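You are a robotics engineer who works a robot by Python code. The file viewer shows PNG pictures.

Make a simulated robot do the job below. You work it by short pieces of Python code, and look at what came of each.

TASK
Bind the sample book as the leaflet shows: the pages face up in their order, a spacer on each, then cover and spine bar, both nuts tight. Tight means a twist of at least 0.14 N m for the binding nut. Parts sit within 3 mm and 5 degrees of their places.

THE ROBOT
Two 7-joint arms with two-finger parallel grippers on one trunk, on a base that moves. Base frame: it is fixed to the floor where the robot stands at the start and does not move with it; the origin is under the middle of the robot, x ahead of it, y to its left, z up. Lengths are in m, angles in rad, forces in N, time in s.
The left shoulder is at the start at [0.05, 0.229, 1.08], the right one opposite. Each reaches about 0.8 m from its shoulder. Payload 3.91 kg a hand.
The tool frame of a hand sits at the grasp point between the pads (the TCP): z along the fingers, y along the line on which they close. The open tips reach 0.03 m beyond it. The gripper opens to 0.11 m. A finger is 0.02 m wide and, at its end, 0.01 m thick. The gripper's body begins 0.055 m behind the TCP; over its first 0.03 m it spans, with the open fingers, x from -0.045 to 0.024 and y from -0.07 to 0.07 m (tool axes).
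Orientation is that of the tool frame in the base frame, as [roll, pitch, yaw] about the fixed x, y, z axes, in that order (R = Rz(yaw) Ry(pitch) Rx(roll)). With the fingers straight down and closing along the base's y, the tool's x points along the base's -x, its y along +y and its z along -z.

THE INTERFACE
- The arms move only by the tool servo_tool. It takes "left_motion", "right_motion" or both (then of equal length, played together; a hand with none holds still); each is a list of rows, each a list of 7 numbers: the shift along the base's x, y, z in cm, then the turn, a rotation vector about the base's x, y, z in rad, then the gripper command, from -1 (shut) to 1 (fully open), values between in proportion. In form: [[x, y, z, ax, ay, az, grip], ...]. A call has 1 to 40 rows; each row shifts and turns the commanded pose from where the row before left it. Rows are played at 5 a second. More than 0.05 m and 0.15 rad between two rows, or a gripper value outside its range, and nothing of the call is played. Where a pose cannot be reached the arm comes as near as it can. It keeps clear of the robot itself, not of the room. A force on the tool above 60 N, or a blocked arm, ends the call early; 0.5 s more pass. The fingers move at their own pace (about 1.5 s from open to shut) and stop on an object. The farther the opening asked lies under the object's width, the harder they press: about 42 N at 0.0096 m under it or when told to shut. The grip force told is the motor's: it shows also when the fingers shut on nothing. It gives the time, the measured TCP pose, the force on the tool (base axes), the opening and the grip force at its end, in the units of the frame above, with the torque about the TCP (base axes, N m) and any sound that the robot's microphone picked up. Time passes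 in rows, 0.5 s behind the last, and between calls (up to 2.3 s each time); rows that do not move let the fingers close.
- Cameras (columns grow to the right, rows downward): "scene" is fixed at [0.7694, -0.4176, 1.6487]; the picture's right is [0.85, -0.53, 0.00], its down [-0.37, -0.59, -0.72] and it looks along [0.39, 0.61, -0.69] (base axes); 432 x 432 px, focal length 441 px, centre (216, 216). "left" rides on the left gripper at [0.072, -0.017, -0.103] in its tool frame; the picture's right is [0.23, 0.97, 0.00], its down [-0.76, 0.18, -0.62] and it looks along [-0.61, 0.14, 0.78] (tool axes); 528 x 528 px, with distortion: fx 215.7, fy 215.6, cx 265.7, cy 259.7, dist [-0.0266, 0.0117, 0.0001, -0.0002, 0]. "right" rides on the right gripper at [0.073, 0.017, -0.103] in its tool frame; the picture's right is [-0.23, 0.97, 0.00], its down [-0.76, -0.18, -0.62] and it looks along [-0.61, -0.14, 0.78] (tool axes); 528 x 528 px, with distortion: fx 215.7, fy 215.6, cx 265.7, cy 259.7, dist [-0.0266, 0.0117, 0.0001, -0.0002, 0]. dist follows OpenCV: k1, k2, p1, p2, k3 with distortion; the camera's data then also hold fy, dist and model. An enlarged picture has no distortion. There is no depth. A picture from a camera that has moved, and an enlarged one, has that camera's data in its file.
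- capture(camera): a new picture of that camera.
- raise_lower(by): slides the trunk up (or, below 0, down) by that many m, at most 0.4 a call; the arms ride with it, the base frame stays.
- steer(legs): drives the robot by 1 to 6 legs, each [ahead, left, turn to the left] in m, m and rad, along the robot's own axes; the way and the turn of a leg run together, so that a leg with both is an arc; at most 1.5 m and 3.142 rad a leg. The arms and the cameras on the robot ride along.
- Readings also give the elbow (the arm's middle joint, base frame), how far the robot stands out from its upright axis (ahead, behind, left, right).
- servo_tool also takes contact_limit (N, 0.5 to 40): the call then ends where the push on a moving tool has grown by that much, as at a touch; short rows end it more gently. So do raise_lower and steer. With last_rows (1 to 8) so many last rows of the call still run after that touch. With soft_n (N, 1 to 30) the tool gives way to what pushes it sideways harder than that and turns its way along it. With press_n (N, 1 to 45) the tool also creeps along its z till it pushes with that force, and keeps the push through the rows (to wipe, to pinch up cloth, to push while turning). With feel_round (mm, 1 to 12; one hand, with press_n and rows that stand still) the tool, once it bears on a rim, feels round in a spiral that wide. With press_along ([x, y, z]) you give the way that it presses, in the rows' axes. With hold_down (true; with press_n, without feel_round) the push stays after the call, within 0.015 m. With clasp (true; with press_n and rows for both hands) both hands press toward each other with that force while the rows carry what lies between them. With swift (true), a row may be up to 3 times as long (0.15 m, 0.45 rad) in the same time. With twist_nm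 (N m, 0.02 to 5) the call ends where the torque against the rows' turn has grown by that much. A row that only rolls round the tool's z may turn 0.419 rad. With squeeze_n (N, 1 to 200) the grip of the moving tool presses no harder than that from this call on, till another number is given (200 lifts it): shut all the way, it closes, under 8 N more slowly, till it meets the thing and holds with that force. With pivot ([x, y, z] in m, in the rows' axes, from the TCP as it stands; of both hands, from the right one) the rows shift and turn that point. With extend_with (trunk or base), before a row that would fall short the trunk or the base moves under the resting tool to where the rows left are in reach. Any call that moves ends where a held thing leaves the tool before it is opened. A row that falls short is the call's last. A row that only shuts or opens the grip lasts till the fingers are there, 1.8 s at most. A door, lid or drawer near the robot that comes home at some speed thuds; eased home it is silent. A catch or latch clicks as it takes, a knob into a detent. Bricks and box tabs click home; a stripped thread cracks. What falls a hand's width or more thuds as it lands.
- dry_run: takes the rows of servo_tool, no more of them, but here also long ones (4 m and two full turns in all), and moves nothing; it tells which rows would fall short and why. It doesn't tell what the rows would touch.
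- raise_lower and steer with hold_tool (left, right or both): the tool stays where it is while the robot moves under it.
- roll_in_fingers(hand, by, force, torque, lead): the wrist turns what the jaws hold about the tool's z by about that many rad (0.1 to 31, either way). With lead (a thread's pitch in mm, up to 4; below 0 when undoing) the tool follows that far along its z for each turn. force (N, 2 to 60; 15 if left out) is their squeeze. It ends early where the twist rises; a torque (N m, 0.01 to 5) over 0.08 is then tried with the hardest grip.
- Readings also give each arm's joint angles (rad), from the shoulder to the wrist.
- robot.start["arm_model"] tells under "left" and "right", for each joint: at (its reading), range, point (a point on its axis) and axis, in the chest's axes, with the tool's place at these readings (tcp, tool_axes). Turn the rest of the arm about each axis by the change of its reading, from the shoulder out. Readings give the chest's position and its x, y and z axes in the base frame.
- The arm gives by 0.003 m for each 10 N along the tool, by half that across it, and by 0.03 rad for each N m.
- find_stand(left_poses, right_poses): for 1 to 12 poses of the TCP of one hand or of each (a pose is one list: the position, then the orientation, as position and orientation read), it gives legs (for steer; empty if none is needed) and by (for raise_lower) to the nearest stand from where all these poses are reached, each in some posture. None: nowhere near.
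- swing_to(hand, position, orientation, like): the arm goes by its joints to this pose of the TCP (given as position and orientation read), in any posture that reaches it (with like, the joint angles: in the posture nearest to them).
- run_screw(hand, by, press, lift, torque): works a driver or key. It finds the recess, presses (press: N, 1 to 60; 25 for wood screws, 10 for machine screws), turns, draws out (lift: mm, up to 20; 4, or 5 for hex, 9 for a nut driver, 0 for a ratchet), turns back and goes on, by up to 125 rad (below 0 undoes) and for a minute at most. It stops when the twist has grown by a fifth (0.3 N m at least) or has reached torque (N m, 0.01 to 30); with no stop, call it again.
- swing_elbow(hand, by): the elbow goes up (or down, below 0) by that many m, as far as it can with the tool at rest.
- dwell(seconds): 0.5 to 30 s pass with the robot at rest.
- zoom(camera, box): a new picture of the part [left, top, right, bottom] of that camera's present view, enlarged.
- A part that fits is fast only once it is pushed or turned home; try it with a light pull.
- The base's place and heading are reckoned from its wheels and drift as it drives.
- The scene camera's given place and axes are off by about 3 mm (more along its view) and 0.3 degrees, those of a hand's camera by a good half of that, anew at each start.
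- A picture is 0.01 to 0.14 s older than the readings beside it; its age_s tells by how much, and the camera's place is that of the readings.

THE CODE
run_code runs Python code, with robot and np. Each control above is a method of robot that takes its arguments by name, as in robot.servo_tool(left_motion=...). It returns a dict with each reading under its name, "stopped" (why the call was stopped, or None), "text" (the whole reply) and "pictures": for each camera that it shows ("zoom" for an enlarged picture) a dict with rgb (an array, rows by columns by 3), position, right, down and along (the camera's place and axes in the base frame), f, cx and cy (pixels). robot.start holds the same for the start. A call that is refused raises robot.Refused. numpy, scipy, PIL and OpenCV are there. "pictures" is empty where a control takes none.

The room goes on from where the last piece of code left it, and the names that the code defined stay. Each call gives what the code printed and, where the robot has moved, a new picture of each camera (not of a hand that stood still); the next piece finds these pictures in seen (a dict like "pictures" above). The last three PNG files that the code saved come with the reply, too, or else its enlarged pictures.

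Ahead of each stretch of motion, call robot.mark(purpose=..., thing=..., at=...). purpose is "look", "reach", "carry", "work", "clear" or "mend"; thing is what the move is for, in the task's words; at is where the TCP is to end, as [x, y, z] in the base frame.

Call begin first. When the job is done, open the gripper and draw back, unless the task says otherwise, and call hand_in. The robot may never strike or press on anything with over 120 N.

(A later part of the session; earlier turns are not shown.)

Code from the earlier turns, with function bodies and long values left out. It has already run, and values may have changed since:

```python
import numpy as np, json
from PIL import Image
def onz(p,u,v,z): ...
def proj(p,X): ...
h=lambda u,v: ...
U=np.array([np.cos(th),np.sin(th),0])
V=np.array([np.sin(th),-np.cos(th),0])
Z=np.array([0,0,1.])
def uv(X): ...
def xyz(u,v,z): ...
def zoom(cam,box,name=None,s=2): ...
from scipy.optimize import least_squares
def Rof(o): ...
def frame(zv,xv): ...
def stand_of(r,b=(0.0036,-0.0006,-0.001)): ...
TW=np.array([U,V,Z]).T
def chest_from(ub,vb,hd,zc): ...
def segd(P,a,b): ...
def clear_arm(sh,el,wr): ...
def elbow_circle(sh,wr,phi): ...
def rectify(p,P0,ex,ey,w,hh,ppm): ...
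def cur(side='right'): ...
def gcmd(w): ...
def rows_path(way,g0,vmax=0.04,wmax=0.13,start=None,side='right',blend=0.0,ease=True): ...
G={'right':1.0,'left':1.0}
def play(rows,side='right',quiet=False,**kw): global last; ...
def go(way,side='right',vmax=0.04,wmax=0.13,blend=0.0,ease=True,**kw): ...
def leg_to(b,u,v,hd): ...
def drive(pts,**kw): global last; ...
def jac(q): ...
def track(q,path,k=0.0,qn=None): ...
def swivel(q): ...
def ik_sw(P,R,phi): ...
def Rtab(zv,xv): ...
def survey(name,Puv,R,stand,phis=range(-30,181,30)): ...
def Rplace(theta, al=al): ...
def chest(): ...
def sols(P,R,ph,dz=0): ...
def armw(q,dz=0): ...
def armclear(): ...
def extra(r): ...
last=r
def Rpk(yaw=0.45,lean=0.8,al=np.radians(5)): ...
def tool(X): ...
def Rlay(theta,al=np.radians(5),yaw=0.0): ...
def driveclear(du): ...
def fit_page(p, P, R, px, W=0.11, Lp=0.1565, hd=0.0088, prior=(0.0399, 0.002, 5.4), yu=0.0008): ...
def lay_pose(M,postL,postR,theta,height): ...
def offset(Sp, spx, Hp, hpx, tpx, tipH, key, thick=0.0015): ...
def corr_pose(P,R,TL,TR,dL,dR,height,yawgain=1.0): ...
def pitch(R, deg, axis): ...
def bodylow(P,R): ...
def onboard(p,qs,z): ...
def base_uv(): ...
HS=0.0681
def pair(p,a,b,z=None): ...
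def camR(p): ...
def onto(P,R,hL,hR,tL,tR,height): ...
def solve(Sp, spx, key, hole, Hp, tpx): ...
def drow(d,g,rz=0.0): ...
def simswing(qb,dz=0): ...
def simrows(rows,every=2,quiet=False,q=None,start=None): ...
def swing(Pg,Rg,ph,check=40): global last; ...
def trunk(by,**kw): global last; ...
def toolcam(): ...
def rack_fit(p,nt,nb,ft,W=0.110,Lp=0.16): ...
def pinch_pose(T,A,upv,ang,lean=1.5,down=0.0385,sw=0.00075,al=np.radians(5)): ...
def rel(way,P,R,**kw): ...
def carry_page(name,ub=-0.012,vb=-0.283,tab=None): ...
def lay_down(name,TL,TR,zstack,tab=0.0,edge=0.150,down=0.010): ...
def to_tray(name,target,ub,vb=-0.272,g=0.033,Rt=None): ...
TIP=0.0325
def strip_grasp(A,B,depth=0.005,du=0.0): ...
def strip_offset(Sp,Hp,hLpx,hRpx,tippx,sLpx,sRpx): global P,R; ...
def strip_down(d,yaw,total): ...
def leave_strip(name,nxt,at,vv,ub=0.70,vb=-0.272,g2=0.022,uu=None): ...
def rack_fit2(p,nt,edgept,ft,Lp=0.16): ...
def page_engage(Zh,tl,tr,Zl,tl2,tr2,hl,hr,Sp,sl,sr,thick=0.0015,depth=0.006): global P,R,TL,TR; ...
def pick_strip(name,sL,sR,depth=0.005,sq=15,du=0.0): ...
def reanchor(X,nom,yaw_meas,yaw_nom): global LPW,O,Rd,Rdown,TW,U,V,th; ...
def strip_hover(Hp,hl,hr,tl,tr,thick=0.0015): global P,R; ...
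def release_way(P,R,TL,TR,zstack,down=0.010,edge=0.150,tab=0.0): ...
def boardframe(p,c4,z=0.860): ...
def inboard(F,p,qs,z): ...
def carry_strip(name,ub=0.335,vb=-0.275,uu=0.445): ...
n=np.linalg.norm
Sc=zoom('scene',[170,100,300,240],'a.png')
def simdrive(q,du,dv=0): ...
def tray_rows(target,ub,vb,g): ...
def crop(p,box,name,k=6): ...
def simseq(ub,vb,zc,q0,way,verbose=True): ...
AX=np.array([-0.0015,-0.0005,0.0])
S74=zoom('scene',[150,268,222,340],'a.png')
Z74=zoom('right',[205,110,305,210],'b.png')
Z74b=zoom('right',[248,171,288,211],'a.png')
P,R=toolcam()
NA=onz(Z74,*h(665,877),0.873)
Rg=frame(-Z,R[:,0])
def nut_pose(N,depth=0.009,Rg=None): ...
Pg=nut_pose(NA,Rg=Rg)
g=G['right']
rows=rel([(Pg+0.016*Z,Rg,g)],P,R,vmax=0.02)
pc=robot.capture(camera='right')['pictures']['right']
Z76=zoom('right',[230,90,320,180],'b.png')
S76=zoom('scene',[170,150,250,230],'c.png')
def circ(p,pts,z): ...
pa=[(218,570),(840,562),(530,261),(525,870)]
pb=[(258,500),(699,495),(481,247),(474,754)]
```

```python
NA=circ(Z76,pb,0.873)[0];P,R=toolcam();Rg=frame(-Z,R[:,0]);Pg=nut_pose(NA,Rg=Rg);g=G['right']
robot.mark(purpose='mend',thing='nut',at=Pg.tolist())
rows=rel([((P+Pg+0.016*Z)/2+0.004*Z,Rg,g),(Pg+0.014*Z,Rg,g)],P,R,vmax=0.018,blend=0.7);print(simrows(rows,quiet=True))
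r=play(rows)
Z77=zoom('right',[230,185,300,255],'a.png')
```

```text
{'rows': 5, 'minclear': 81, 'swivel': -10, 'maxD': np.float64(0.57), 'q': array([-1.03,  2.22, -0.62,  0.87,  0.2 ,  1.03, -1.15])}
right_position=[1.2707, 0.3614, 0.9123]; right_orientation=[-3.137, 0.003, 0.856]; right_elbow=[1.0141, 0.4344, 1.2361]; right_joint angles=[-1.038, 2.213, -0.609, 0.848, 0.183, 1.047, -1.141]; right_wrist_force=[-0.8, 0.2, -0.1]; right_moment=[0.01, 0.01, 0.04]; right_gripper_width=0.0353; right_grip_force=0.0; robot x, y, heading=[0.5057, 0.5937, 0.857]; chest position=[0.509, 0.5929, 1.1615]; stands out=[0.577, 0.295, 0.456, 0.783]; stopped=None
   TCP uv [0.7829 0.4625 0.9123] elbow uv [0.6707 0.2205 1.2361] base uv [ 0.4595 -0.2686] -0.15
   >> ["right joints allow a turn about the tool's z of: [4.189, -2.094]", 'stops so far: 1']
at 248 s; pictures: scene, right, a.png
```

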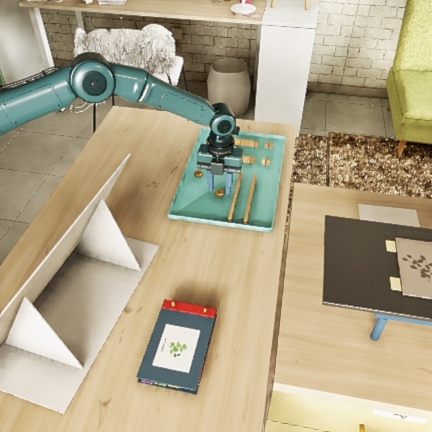

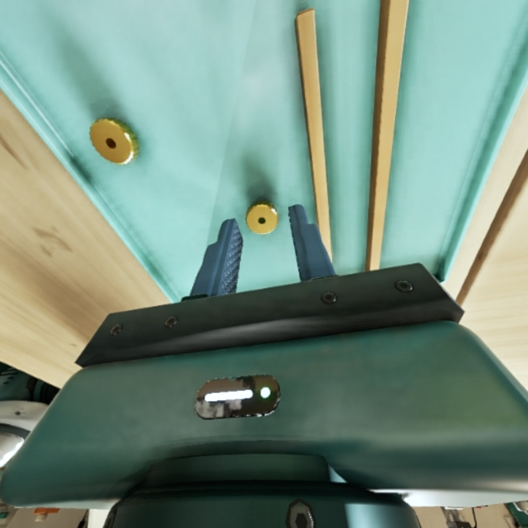

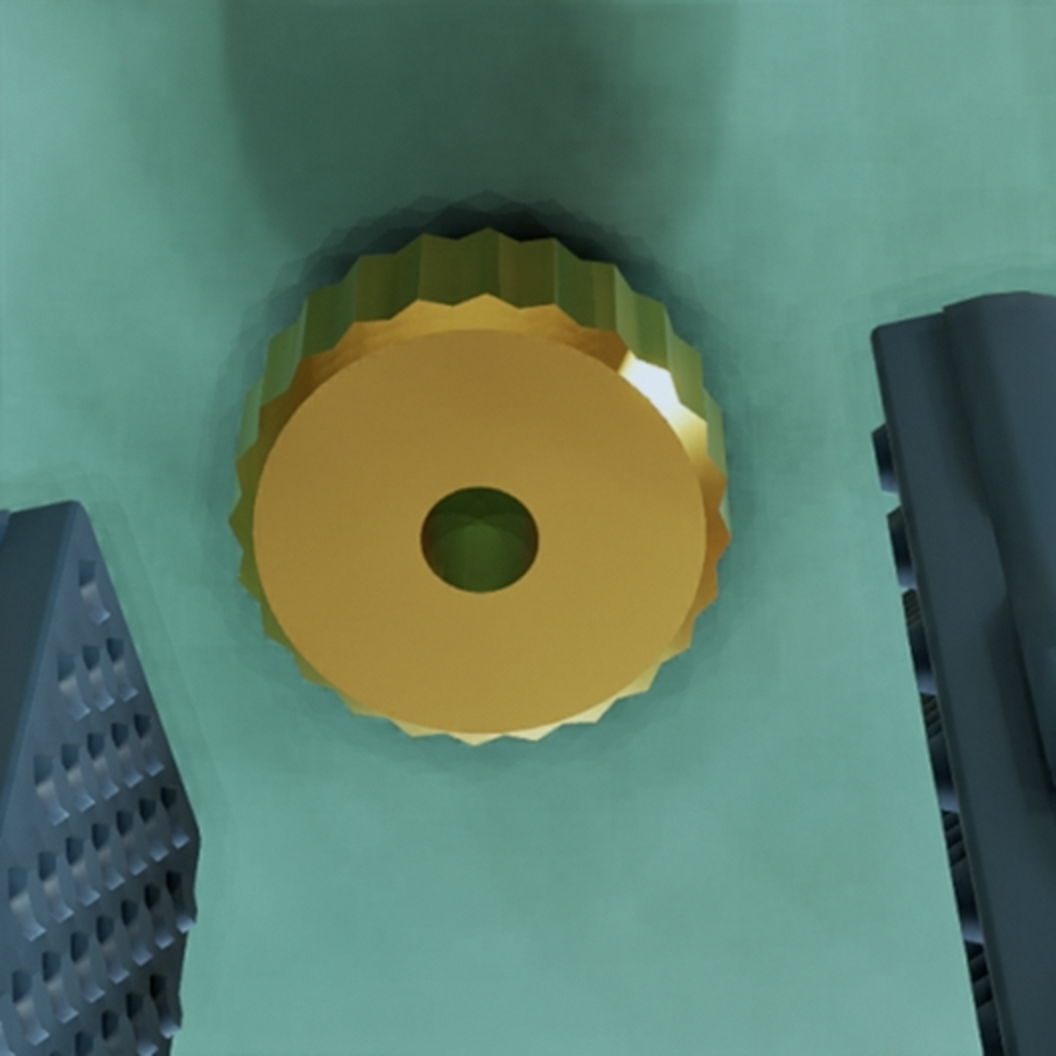

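```python
def nut_top(p,pts,D=0.02195):
    s=least_squares(lambda z:[circ(p,pts,z[0])[1]-D],[0.88],x_scale=1e-3);c=circ(p,pts,s.x[0]);print('nut top',uv(c[0]),c[2].round(5));return c[0]
P,R=toolcam();NA=nut_top(Z77,[(254,530),(706,532),(481,330),(478,733)]);print(tool(NA))
Z77B=zoom('right',[75,103,155,183],'b.png')
Rg=frame(-Z,R[:,0]);Pg=nut_pose(NA,Rg=Rg);d=TW.T@(Pg-P);print(d)
robot.mark(purpose='reach',thing='nut',at=Pg.tolist())
rows=[drow([d[0]*0.8,d[1]*0.6,d[2]*0.3],g),drow([0,0,d[2]*0.4],gcmd(0.033)),drow([0,0,d[2]*0.3],gcmd(0.032))]
r=play(rows,contact_limit=5)
Z78=zoom('right',[225,200,295,270],'a.png')
```

```text
nut top [0.7819 0.4581 0.8737] [ 1.e-05  1.e-05 -1.e-05 -1.e-05]
[-0.0012 -0.0023  0.0381]
[ 0.00018456 -0.00196475 -0.01460807]
right_position=[1.2693, 0.3643, 0.8971]; right_orientation=[-3.139, 0.001, 0.856]; right_elbow=[1.0112, 0.4241, 1.2295]; right_joint angles=[-1.051, 2.173, -0.522, 0.846, 0.089, 1.014, -1.101]; right_wrist_force=[-0.2, -0.4, 0.1]; right_moment=[-0.02, 0.04, -0.05]; right_gripper_width=0.0317; right_grip_force=0.1; robot x, y, heading=[0.5056, 0.5937, 0.857]; chest position=[0.5089, 0.5929, 1.1615]; stands out=[0.576, 0.295, 0.456, 0.782]; stopped=None
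   TCP uv [0.7842 0.4596 0.8971] elbow uv [0.661  0.225  1.2295] base uv [ 0.4594 -0.2687] -0.15
   >> ["right joints allow a turn about the tool's z of: [4.189, -2.094]", 'stops so far: 1']
at 250 s; pictures: scene, right, b.png, a.png
```

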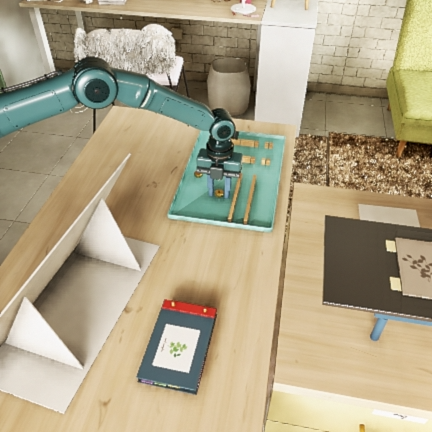

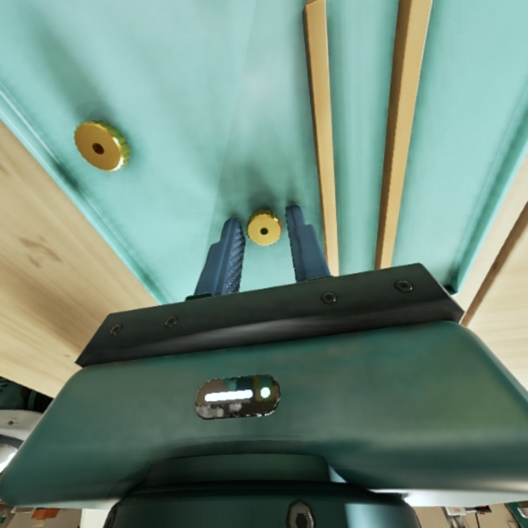

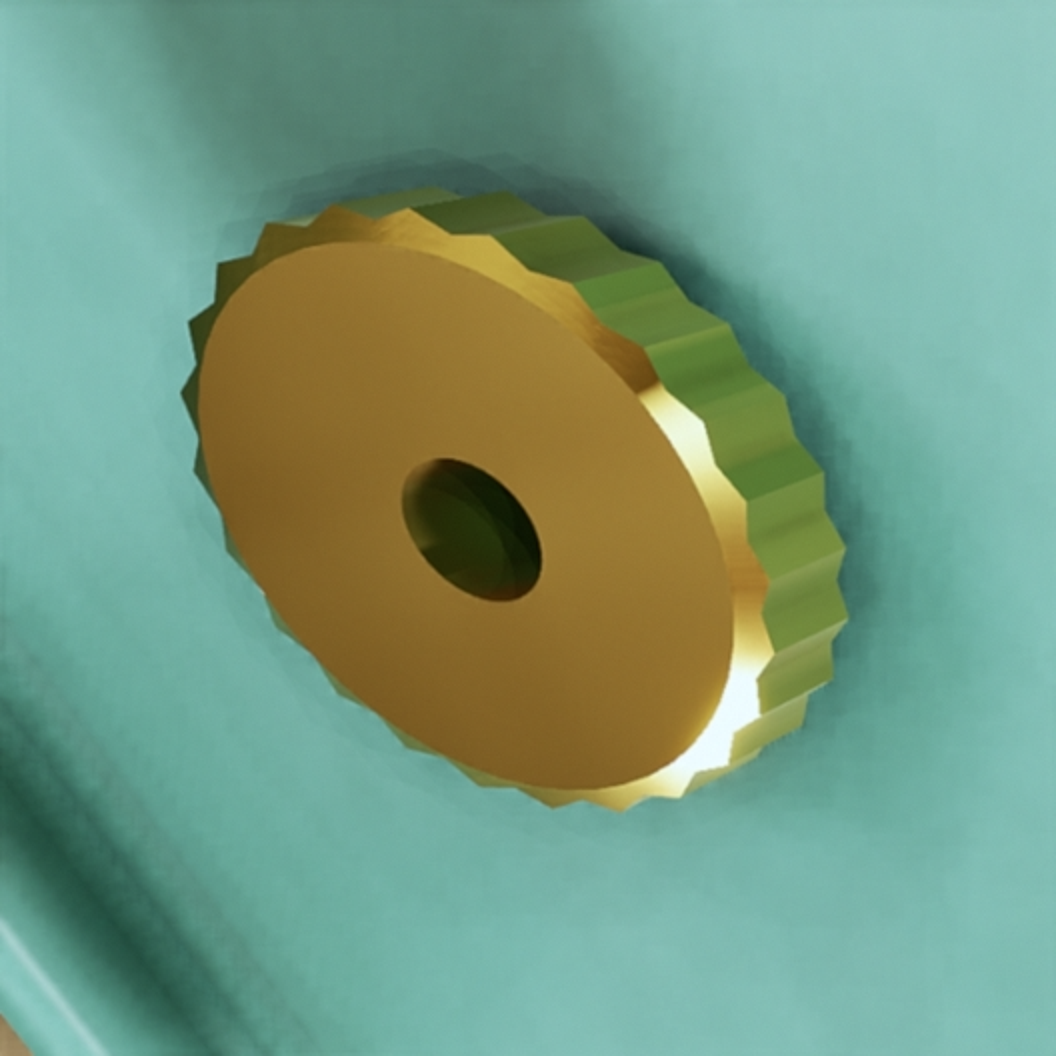

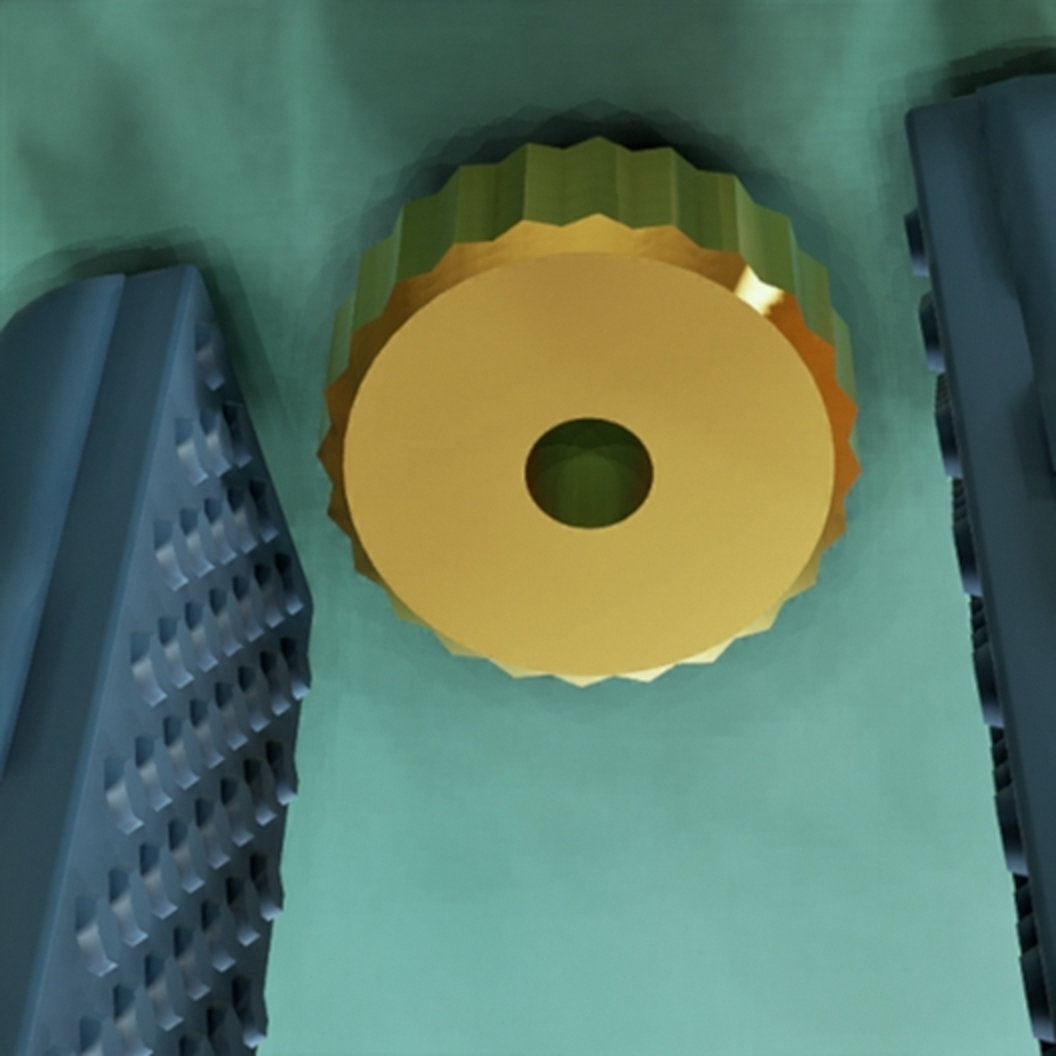

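```python
P,R=toolcam();NA=nut_top(Z78,[(344,463),(834,463),(590,252),(587,675)]);print(tool(NA))
NB=nut_top(Z77B,[(199,405),(734,625),(360,242),(585,789),(640,393),(300,640)])
if n(tool(NA)[:2]-AX[:2])<0.0015:
    r=play([[0,0,0,0,0,0,-1.0]],squeeze_n=25)
    Z79=zoom('right',[225,200,295,270],'a.png')
```

```text
nut top [0.7828 0.4598 0.8748] [ 0.  0. -0. -0.]
[-0.0013 -0.0006  0.0228]
nut top [0.8524 0.3842 0.8743] [-0.0e+00 -7.0e-05 -8.0e-05 -1.0e-05  1.2e-04  5.0e-05]
right_position=[1.2693, 0.3643, 0.8971]; right_orientation=[-3.139, 0.001, 0.856]; right_elbow=[1.0112, 0.4241, 1.2295]; right_joint angles=[-1.051, 2.173, -0.522, 0.846, 0.089, 1.016, -1.101]; right_wrist_force=[0.3, 0.1, 0.5]; right_moment=[-0.02, 0.0, 0.03]; right_gripper_width=0.0222; right_grip_force=21.2; robot x, y, heading=[0.5056, 0.5937, 0.857]; chest position=[0.5089, 0.5929, 1.1615]; stands out=[0.576, 0.295, 0.456, 0.782]; stopped=None
   TCP uv [0.7842 0.4596 0.8971] elbow uv [0.661  0.225  1.2295] base uv [ 0.4594 -0.2687] -0.15
   >> ["right joints allow a turn about the tool's z of: [4.189, -2.094]", 'stops so far: 1']
at 251 s; pictures: scene, right, a.png
```

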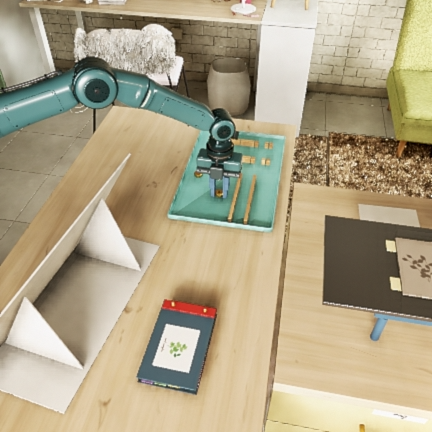

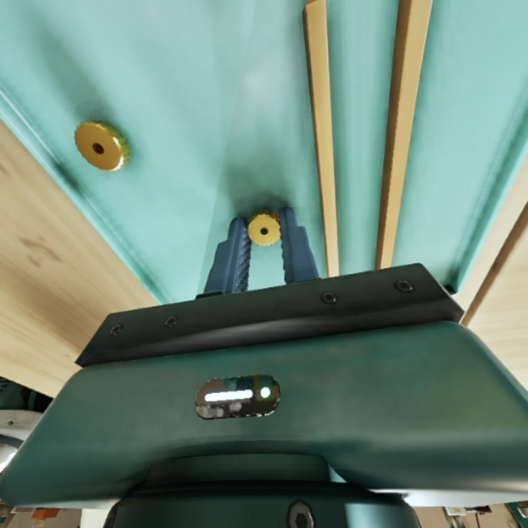

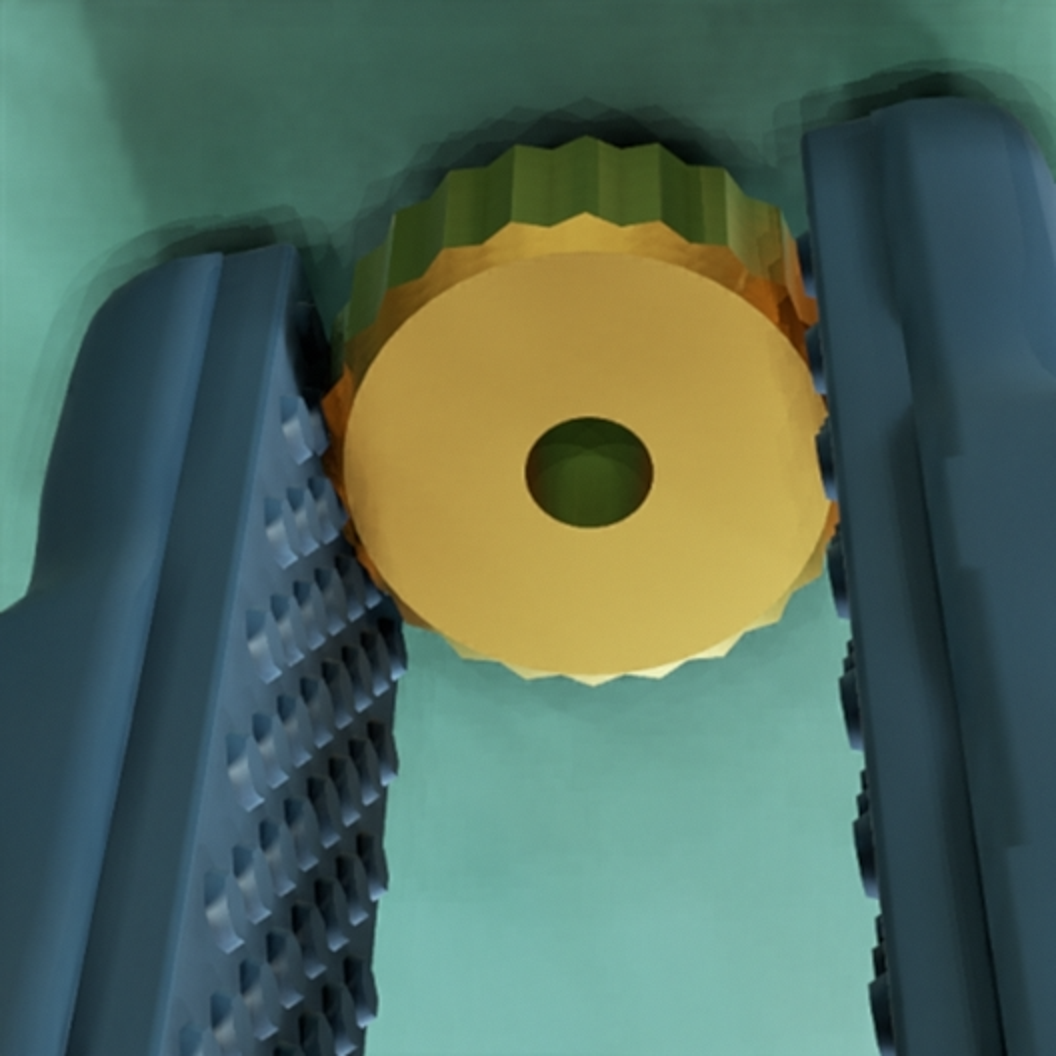

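```python
P,R=toolcam();NT=tool(nut_top(Z79,[(344,462),(834,462),(590,251),(587,674)]));print(NT)
Rg=frame(-Z,R[:,0]);tip0=xyz(0.4068,0.4364,0.8905)
Ph=tip0+0.024*Z-Rg@(NT+[0,0,0.0135])
robot.mark(purpose='carry',thing='nut',at=(Ph-0.028*Z).tolist())
rows=rel([(P+0.04*Z-0.01*U,Rg,-1),(Ph+0.006*Z+0.04*U,Rg,-1),(Ph,Rg,-1)],P,R,vmax=0.04,blend=0.7);s=simrows(rows,quiet=True);print(s,uv(Ph));assert s['minclear']>40
r=play(rows);print(armclear())
Z80=zoom('right',[225,175,305,255],'a.png');S80=zoom('scene',[148,268,208,328],'b.png')
```

```text
nut top [0.7829 0.4597 0.8749] [ 0.  0. -0. -0.]
[-0.0013 -0.0006  0.0228]
{'rows': 12, 'minclear': 54, 'swivel': -4, 'maxD': np.float64(0.568), 'q': array([ 0.19,  2.25, -1.91,  1.44,  0.11,  0.79, -1.85])} [0.4081 0.437  0.9508]
right_position=[1.004, 0.0956, 0.9499]; right_orientation=[3.141, -0.004, 0.856]; right_elbow=[0.8783, 0.2841, 1.3374]; right_joint angles=[0.188, 2.251, -1.904, 1.454, 0.108, 0.789, -1.854]; right_wrist_force=[-0.4, 0.0, 0.1]; right_moment=[0.01, 0.0, 0.01]; right_gripper_width=0.0221; right_grip_force=24.6; robot x, y, heading=[0.5057, 0.5937, 0.857]; chest position=[0.5089, 0.593, 1.161]; stands out=[0.577, 0.295, 0.456, 0.756]; stopped=None
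   TCP uv [0.4074 0.434  0.9499] elbow uv [0.4682 0.2157 1.3374] base uv [ 0.4595 -0.2686] -0.15
   >> ["right joints allow a turn about the tool's z of: [5.411, -1.745]", 'stops so far: 1']
{'clear': 66, 'swivel': np.float64(-4.2), 'D': np.float64(0.482)}
at 253 s; pictures: scene, right, a.png, b.png
```

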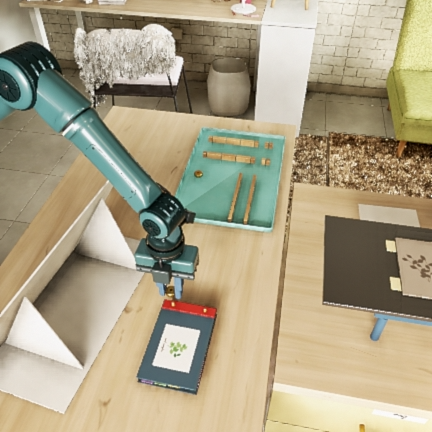

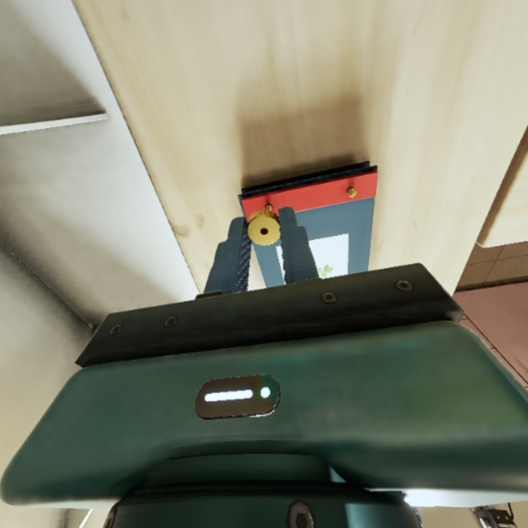

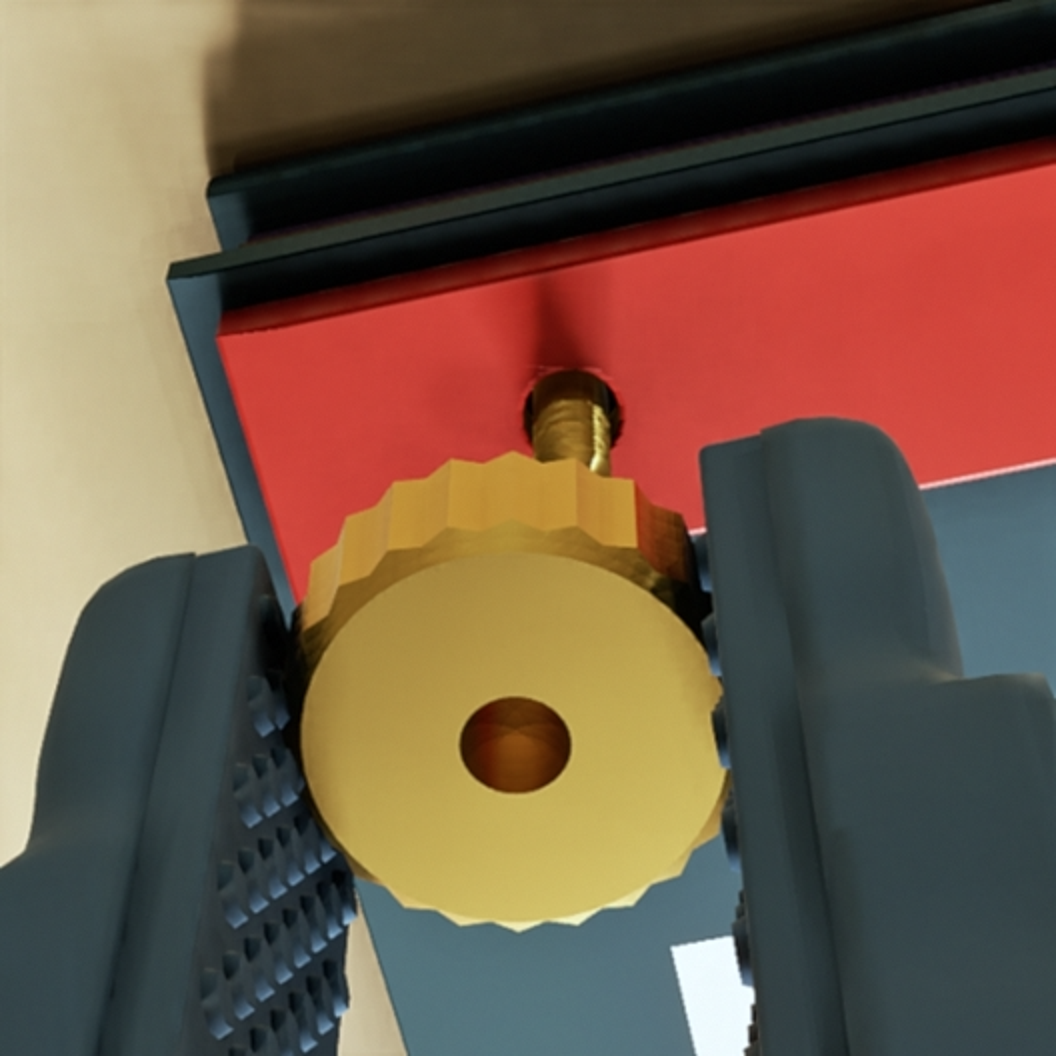

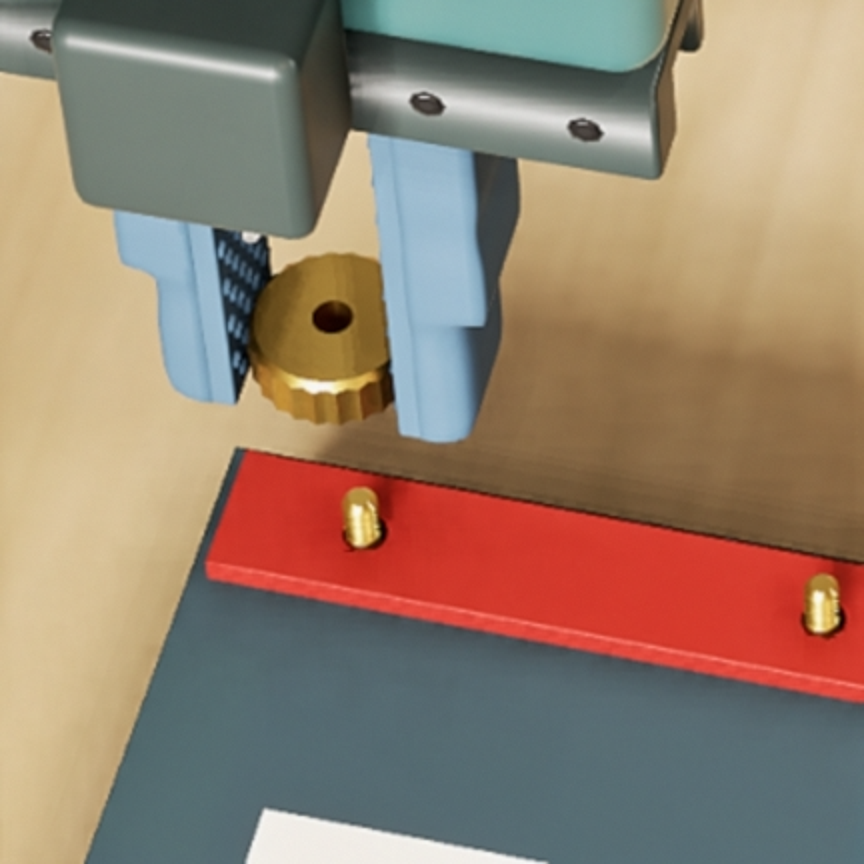

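```python
Z81=zoom('right',[235,120,385,270],'a.png');Z82=zoom('right',[332,172,372,212],'b.png');Z83=zoom('right',[250,188,290,228],'c.png')
```

```text
at 253 s; pictures: a.png, b.png, c.png
```

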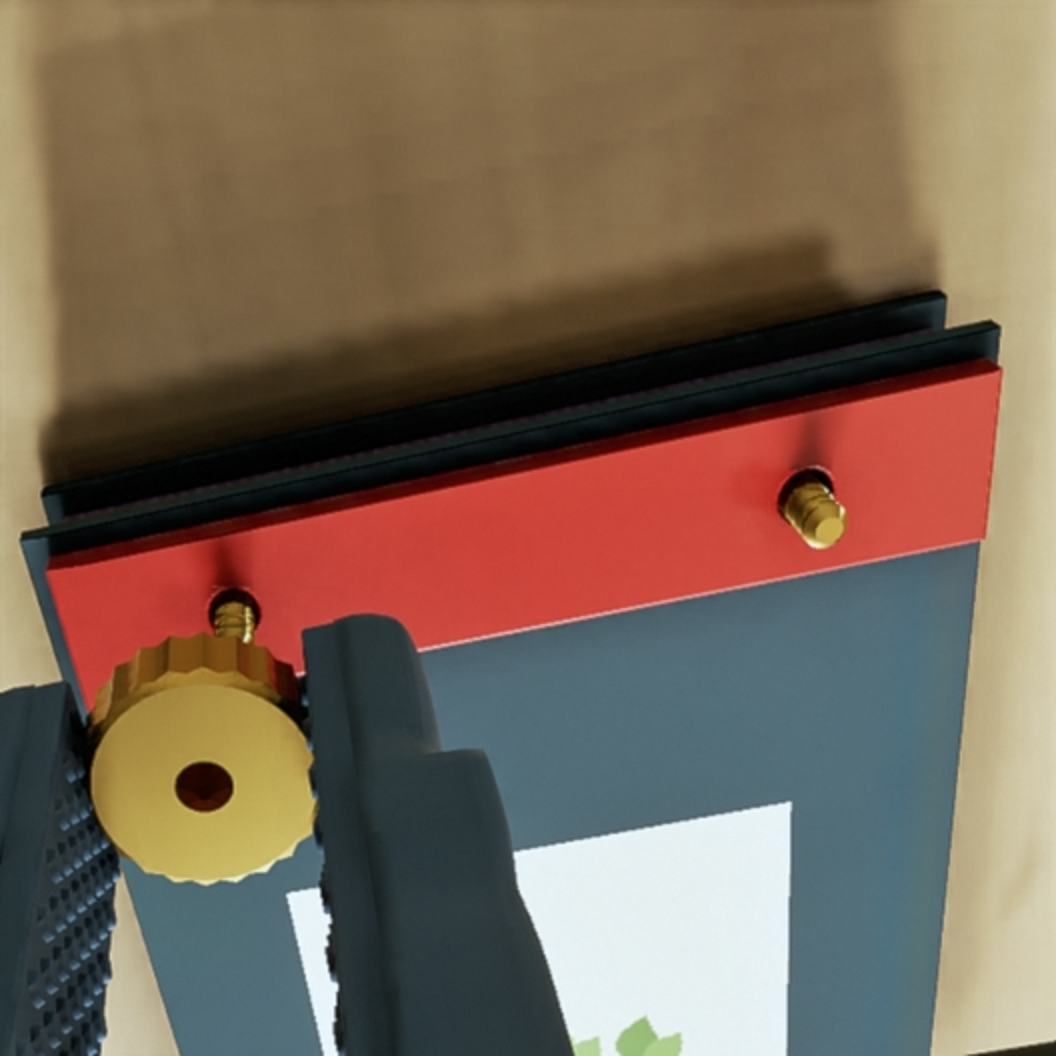

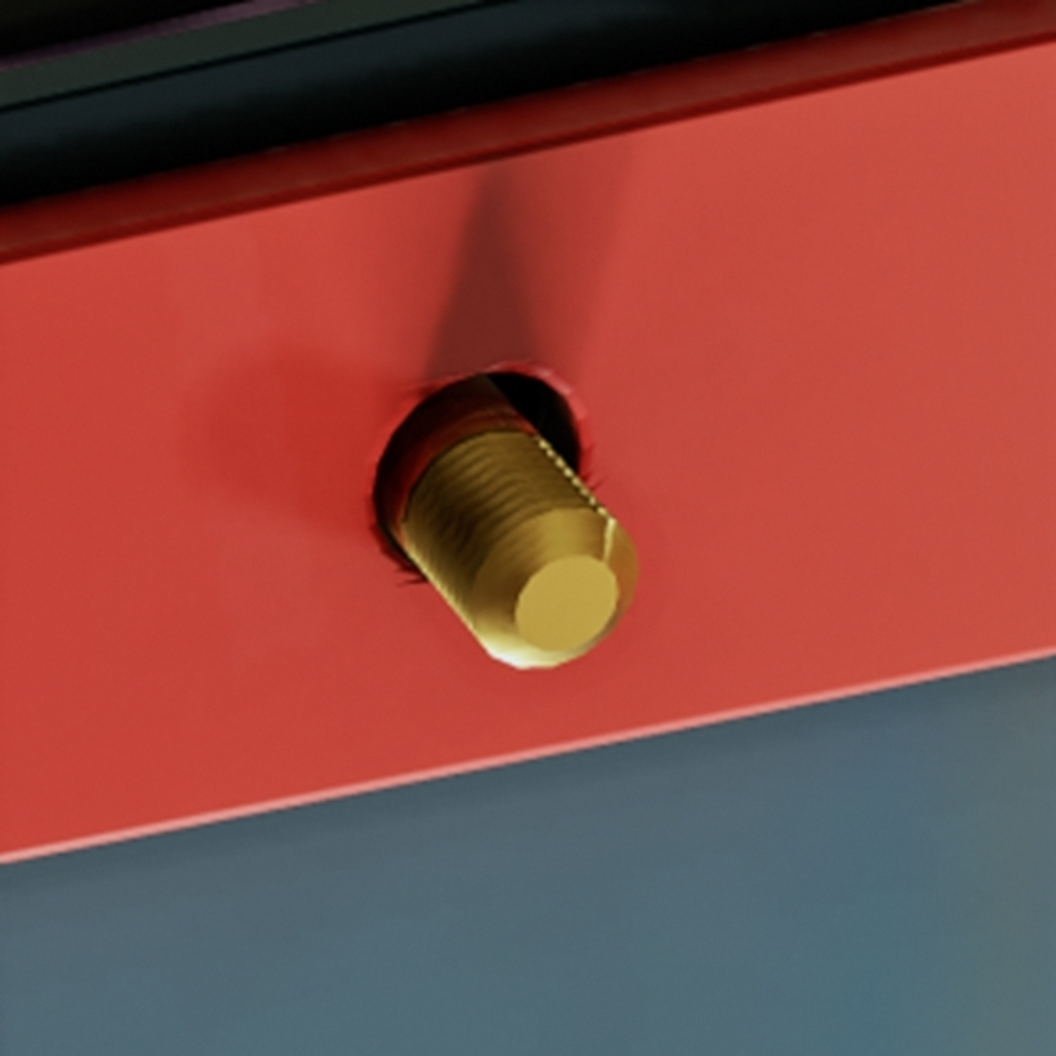

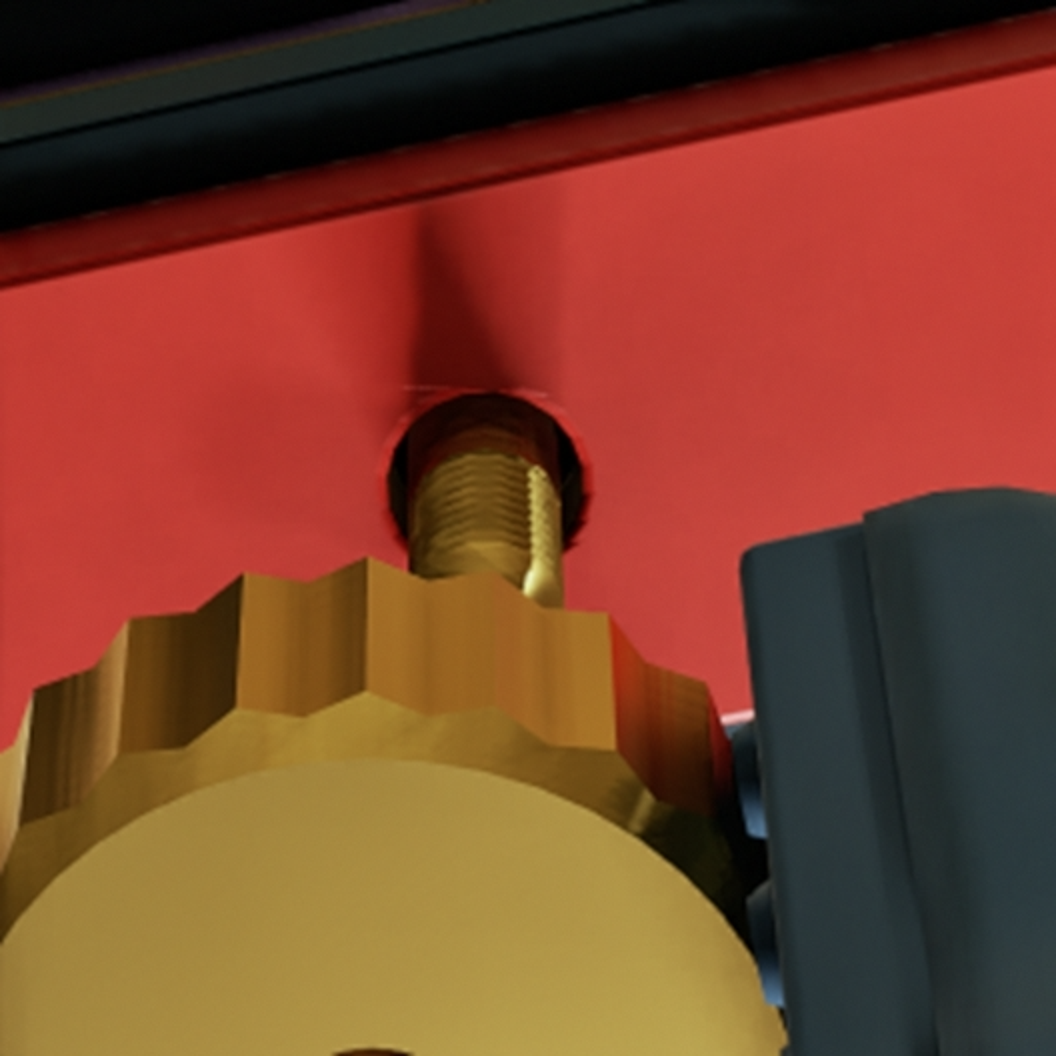

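```python
P,R=toolcam();N0=nut_top(Z80,[(301,737),(729,737),(516,552),(514,922)]);print(tool(N0))
def zlen(p,a,b,L):
    d=n(onz(p,*h(*a),0.87)-onz(p,*h(*b),0.87));z=p['position'][2]-(p['position'][2]-0.87)*L/d
    A,B=onz(p,*h(*a),z),onz(p,*h(*b),z);print('z',round(z,4),'yaw',np.degrees(np.arctan2((B-A)@U,(B-A)@V)).round(2),uv(A),uv(B));return A,B
zlen(Z81,(48,569),(1001,369),0.110);zlen(Z81,(22,541),(1000,329),0.114);bA,bB=zlen(Z81,(42,494),(946,299),0.114)
E=(bB-bA)/n(bB-bA)
def res(x):
    tL=x[:3];tR=tL+HS*E
    a=(proj(Z82,tR)-h(566,604))/13.2*0.9   # px -> mm, roughly
    b=(proj(Z83,tL)-h(488,642))/13.2*0.9*np.array([1,0.4])
    c=(proj(S80,onz(S80,*h(359,494),0.8905)+N0-tL)-h(332,316))/7.2*2.3*0.6
    return np.r_[a,b,c]
s=least_squares(res,tip0,x_scale=1e-3);tLn=s.x;print(uv(tLn),s.fun.round(2),'nut top - tip',(TW.T@(N0-tLn)*1000).round(2))
print('tilt',np.degrees(TW.T@R[:,2]).round(2))
```

```text
nut top [0.408  0.4336 0.9251] [ 2.e-05  2.e-05 -2.e-05 -1.e-05]
[-0.0014 -0.0006  0.0228]
z 0.8782 yaw -1.15 [0.4148 0.4155 0.8782] [0.4126 0.5255 0.8782]
z 0.8744 yaw -0.94 [0.4175 0.4127 0.8744] [0.4156 0.5266 0.8744]
z 0.857 yaw -1.21 [0.4167 0.4133 0.857 ] [0.4143 0.5273 0.857 ]
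[0.4041 0.436  0.8884] [ 0.08  0.12 -0.18 -0.23 -0.15 -0.06] nut top - tip [ 3.86 -2.39 36.65]
tilt [ 2.40e-01  2.00e-02 -5.73e+01]
at 253 s; pictures: none, as the robot has not moved
```

```python
NT=tool(N0);NH=0.0135
Rg=frame(-Z,R[:,0]);Pg=tLn+0.003*Z-Rg@(NT+[0,0,NH])
rows=rel([(Pg+0.010*Z,Rg,-1),(Pg,Rg,-1)],P,R,vmax=0.008,blend=0.6);print(simrows(rows,quiet=True))
r=play(rows);P,R=toolcam();d=TW.T@(P+R@(NT+[0,0,NH])-tLn);print('collar - tip',(d*1000).round(2),np.degrees(TW.T@R[:,2]).round(2))
S84=zoom('scene',[148,275,208,335],'a.png');Z84=zoom('right',[225,175,305,255],'b.png')
print('scene predicted',proj(S84,onz(S80,*h(359,494),0.8905)+P+R@NT-tLn)*2)
```

```text
{'rows': 4, 'minclear': 56, 'swivel': -5, 'maxD': np.float64(0.487), 'q': array([ 0.22,  2.2 , -1.94,  1.43,  0.11,  0.76, -1.87])}
right_position=[1.0051, 0.0894, 0.9291]; right_orientation=[-3.14, -0.004, 0.856]; right_elbow=[0.8863, 0.2774, 1.3201]; right_joint angles=[0.225, 2.201, -1.937, 1.419, 0.112, 0.768, -1.864]; right_wrist_force=[0.6, -0.5, -0.1]; right_moment=[-0.01, 0.04, -0.02]; right_gripper_width=0.0221; right_grip_force=25.1; robot x, y, heading=[0.5056, 0.5937, 0.857]; chest position=[0.5088, 0.5929, 1.161]; stands out=[0.576, 0.295, 0.456, 0.761]; stopped=None
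   TCP uv [0.4034 0.4389 0.9291] elbow uv [0.4683 0.2262 1.3201] base uv [ 0.4594 -0.2687] -0.15
   >> ["right joints allow a turn about the tool's z of: [5.411, -1.745]", 'stops so far: 1']
collar - tip [-1.27  0.84  5.57] [ 2.40e-01  1.00e-02 -5.73e+01]
scene predicted [353.11477332 321.80301197]
at 255 s; pictures: scene, right, a.png, b.png
```

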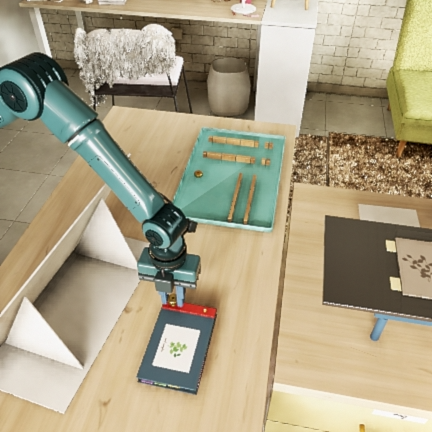

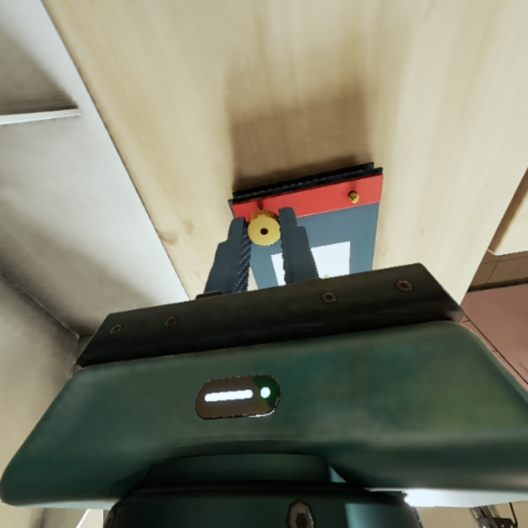

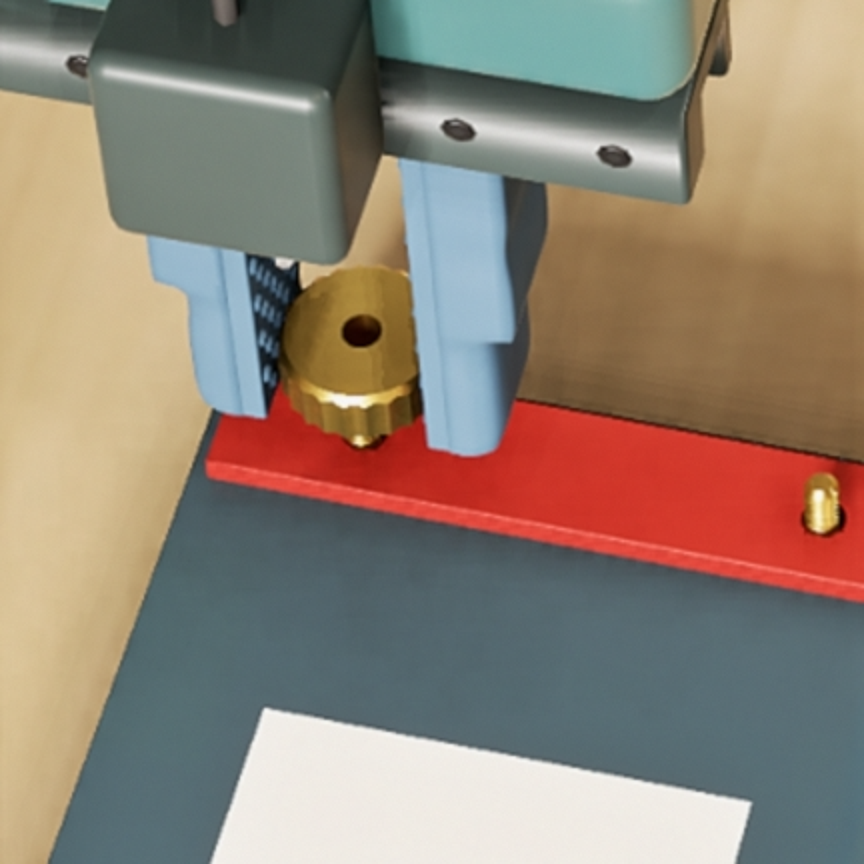

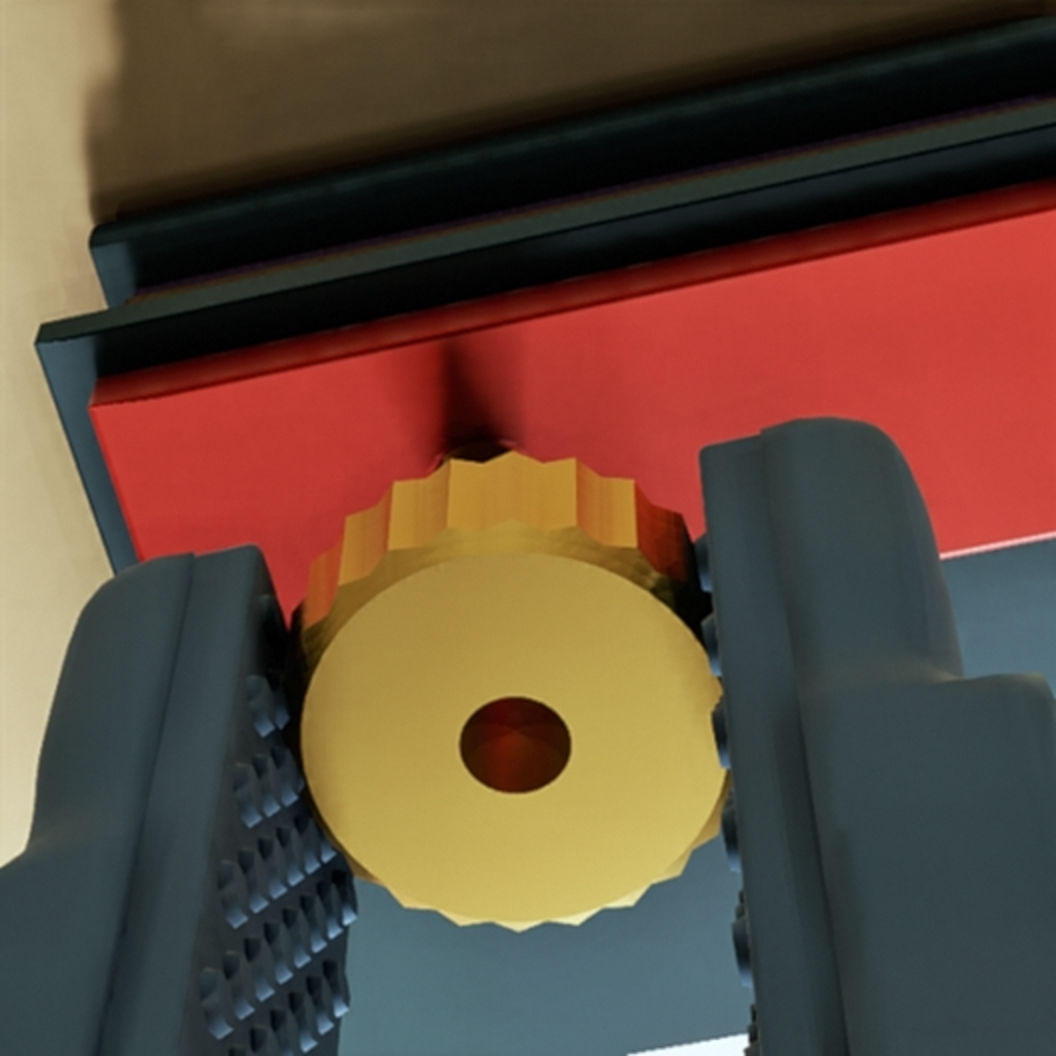

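```python
Z85=zoom('right',[225,125,390,290],'a.png');Z86=zoom('right',[334,177,374,217],'b.png')
```

```text
at 255 s; pictures: a.png, b.png
```

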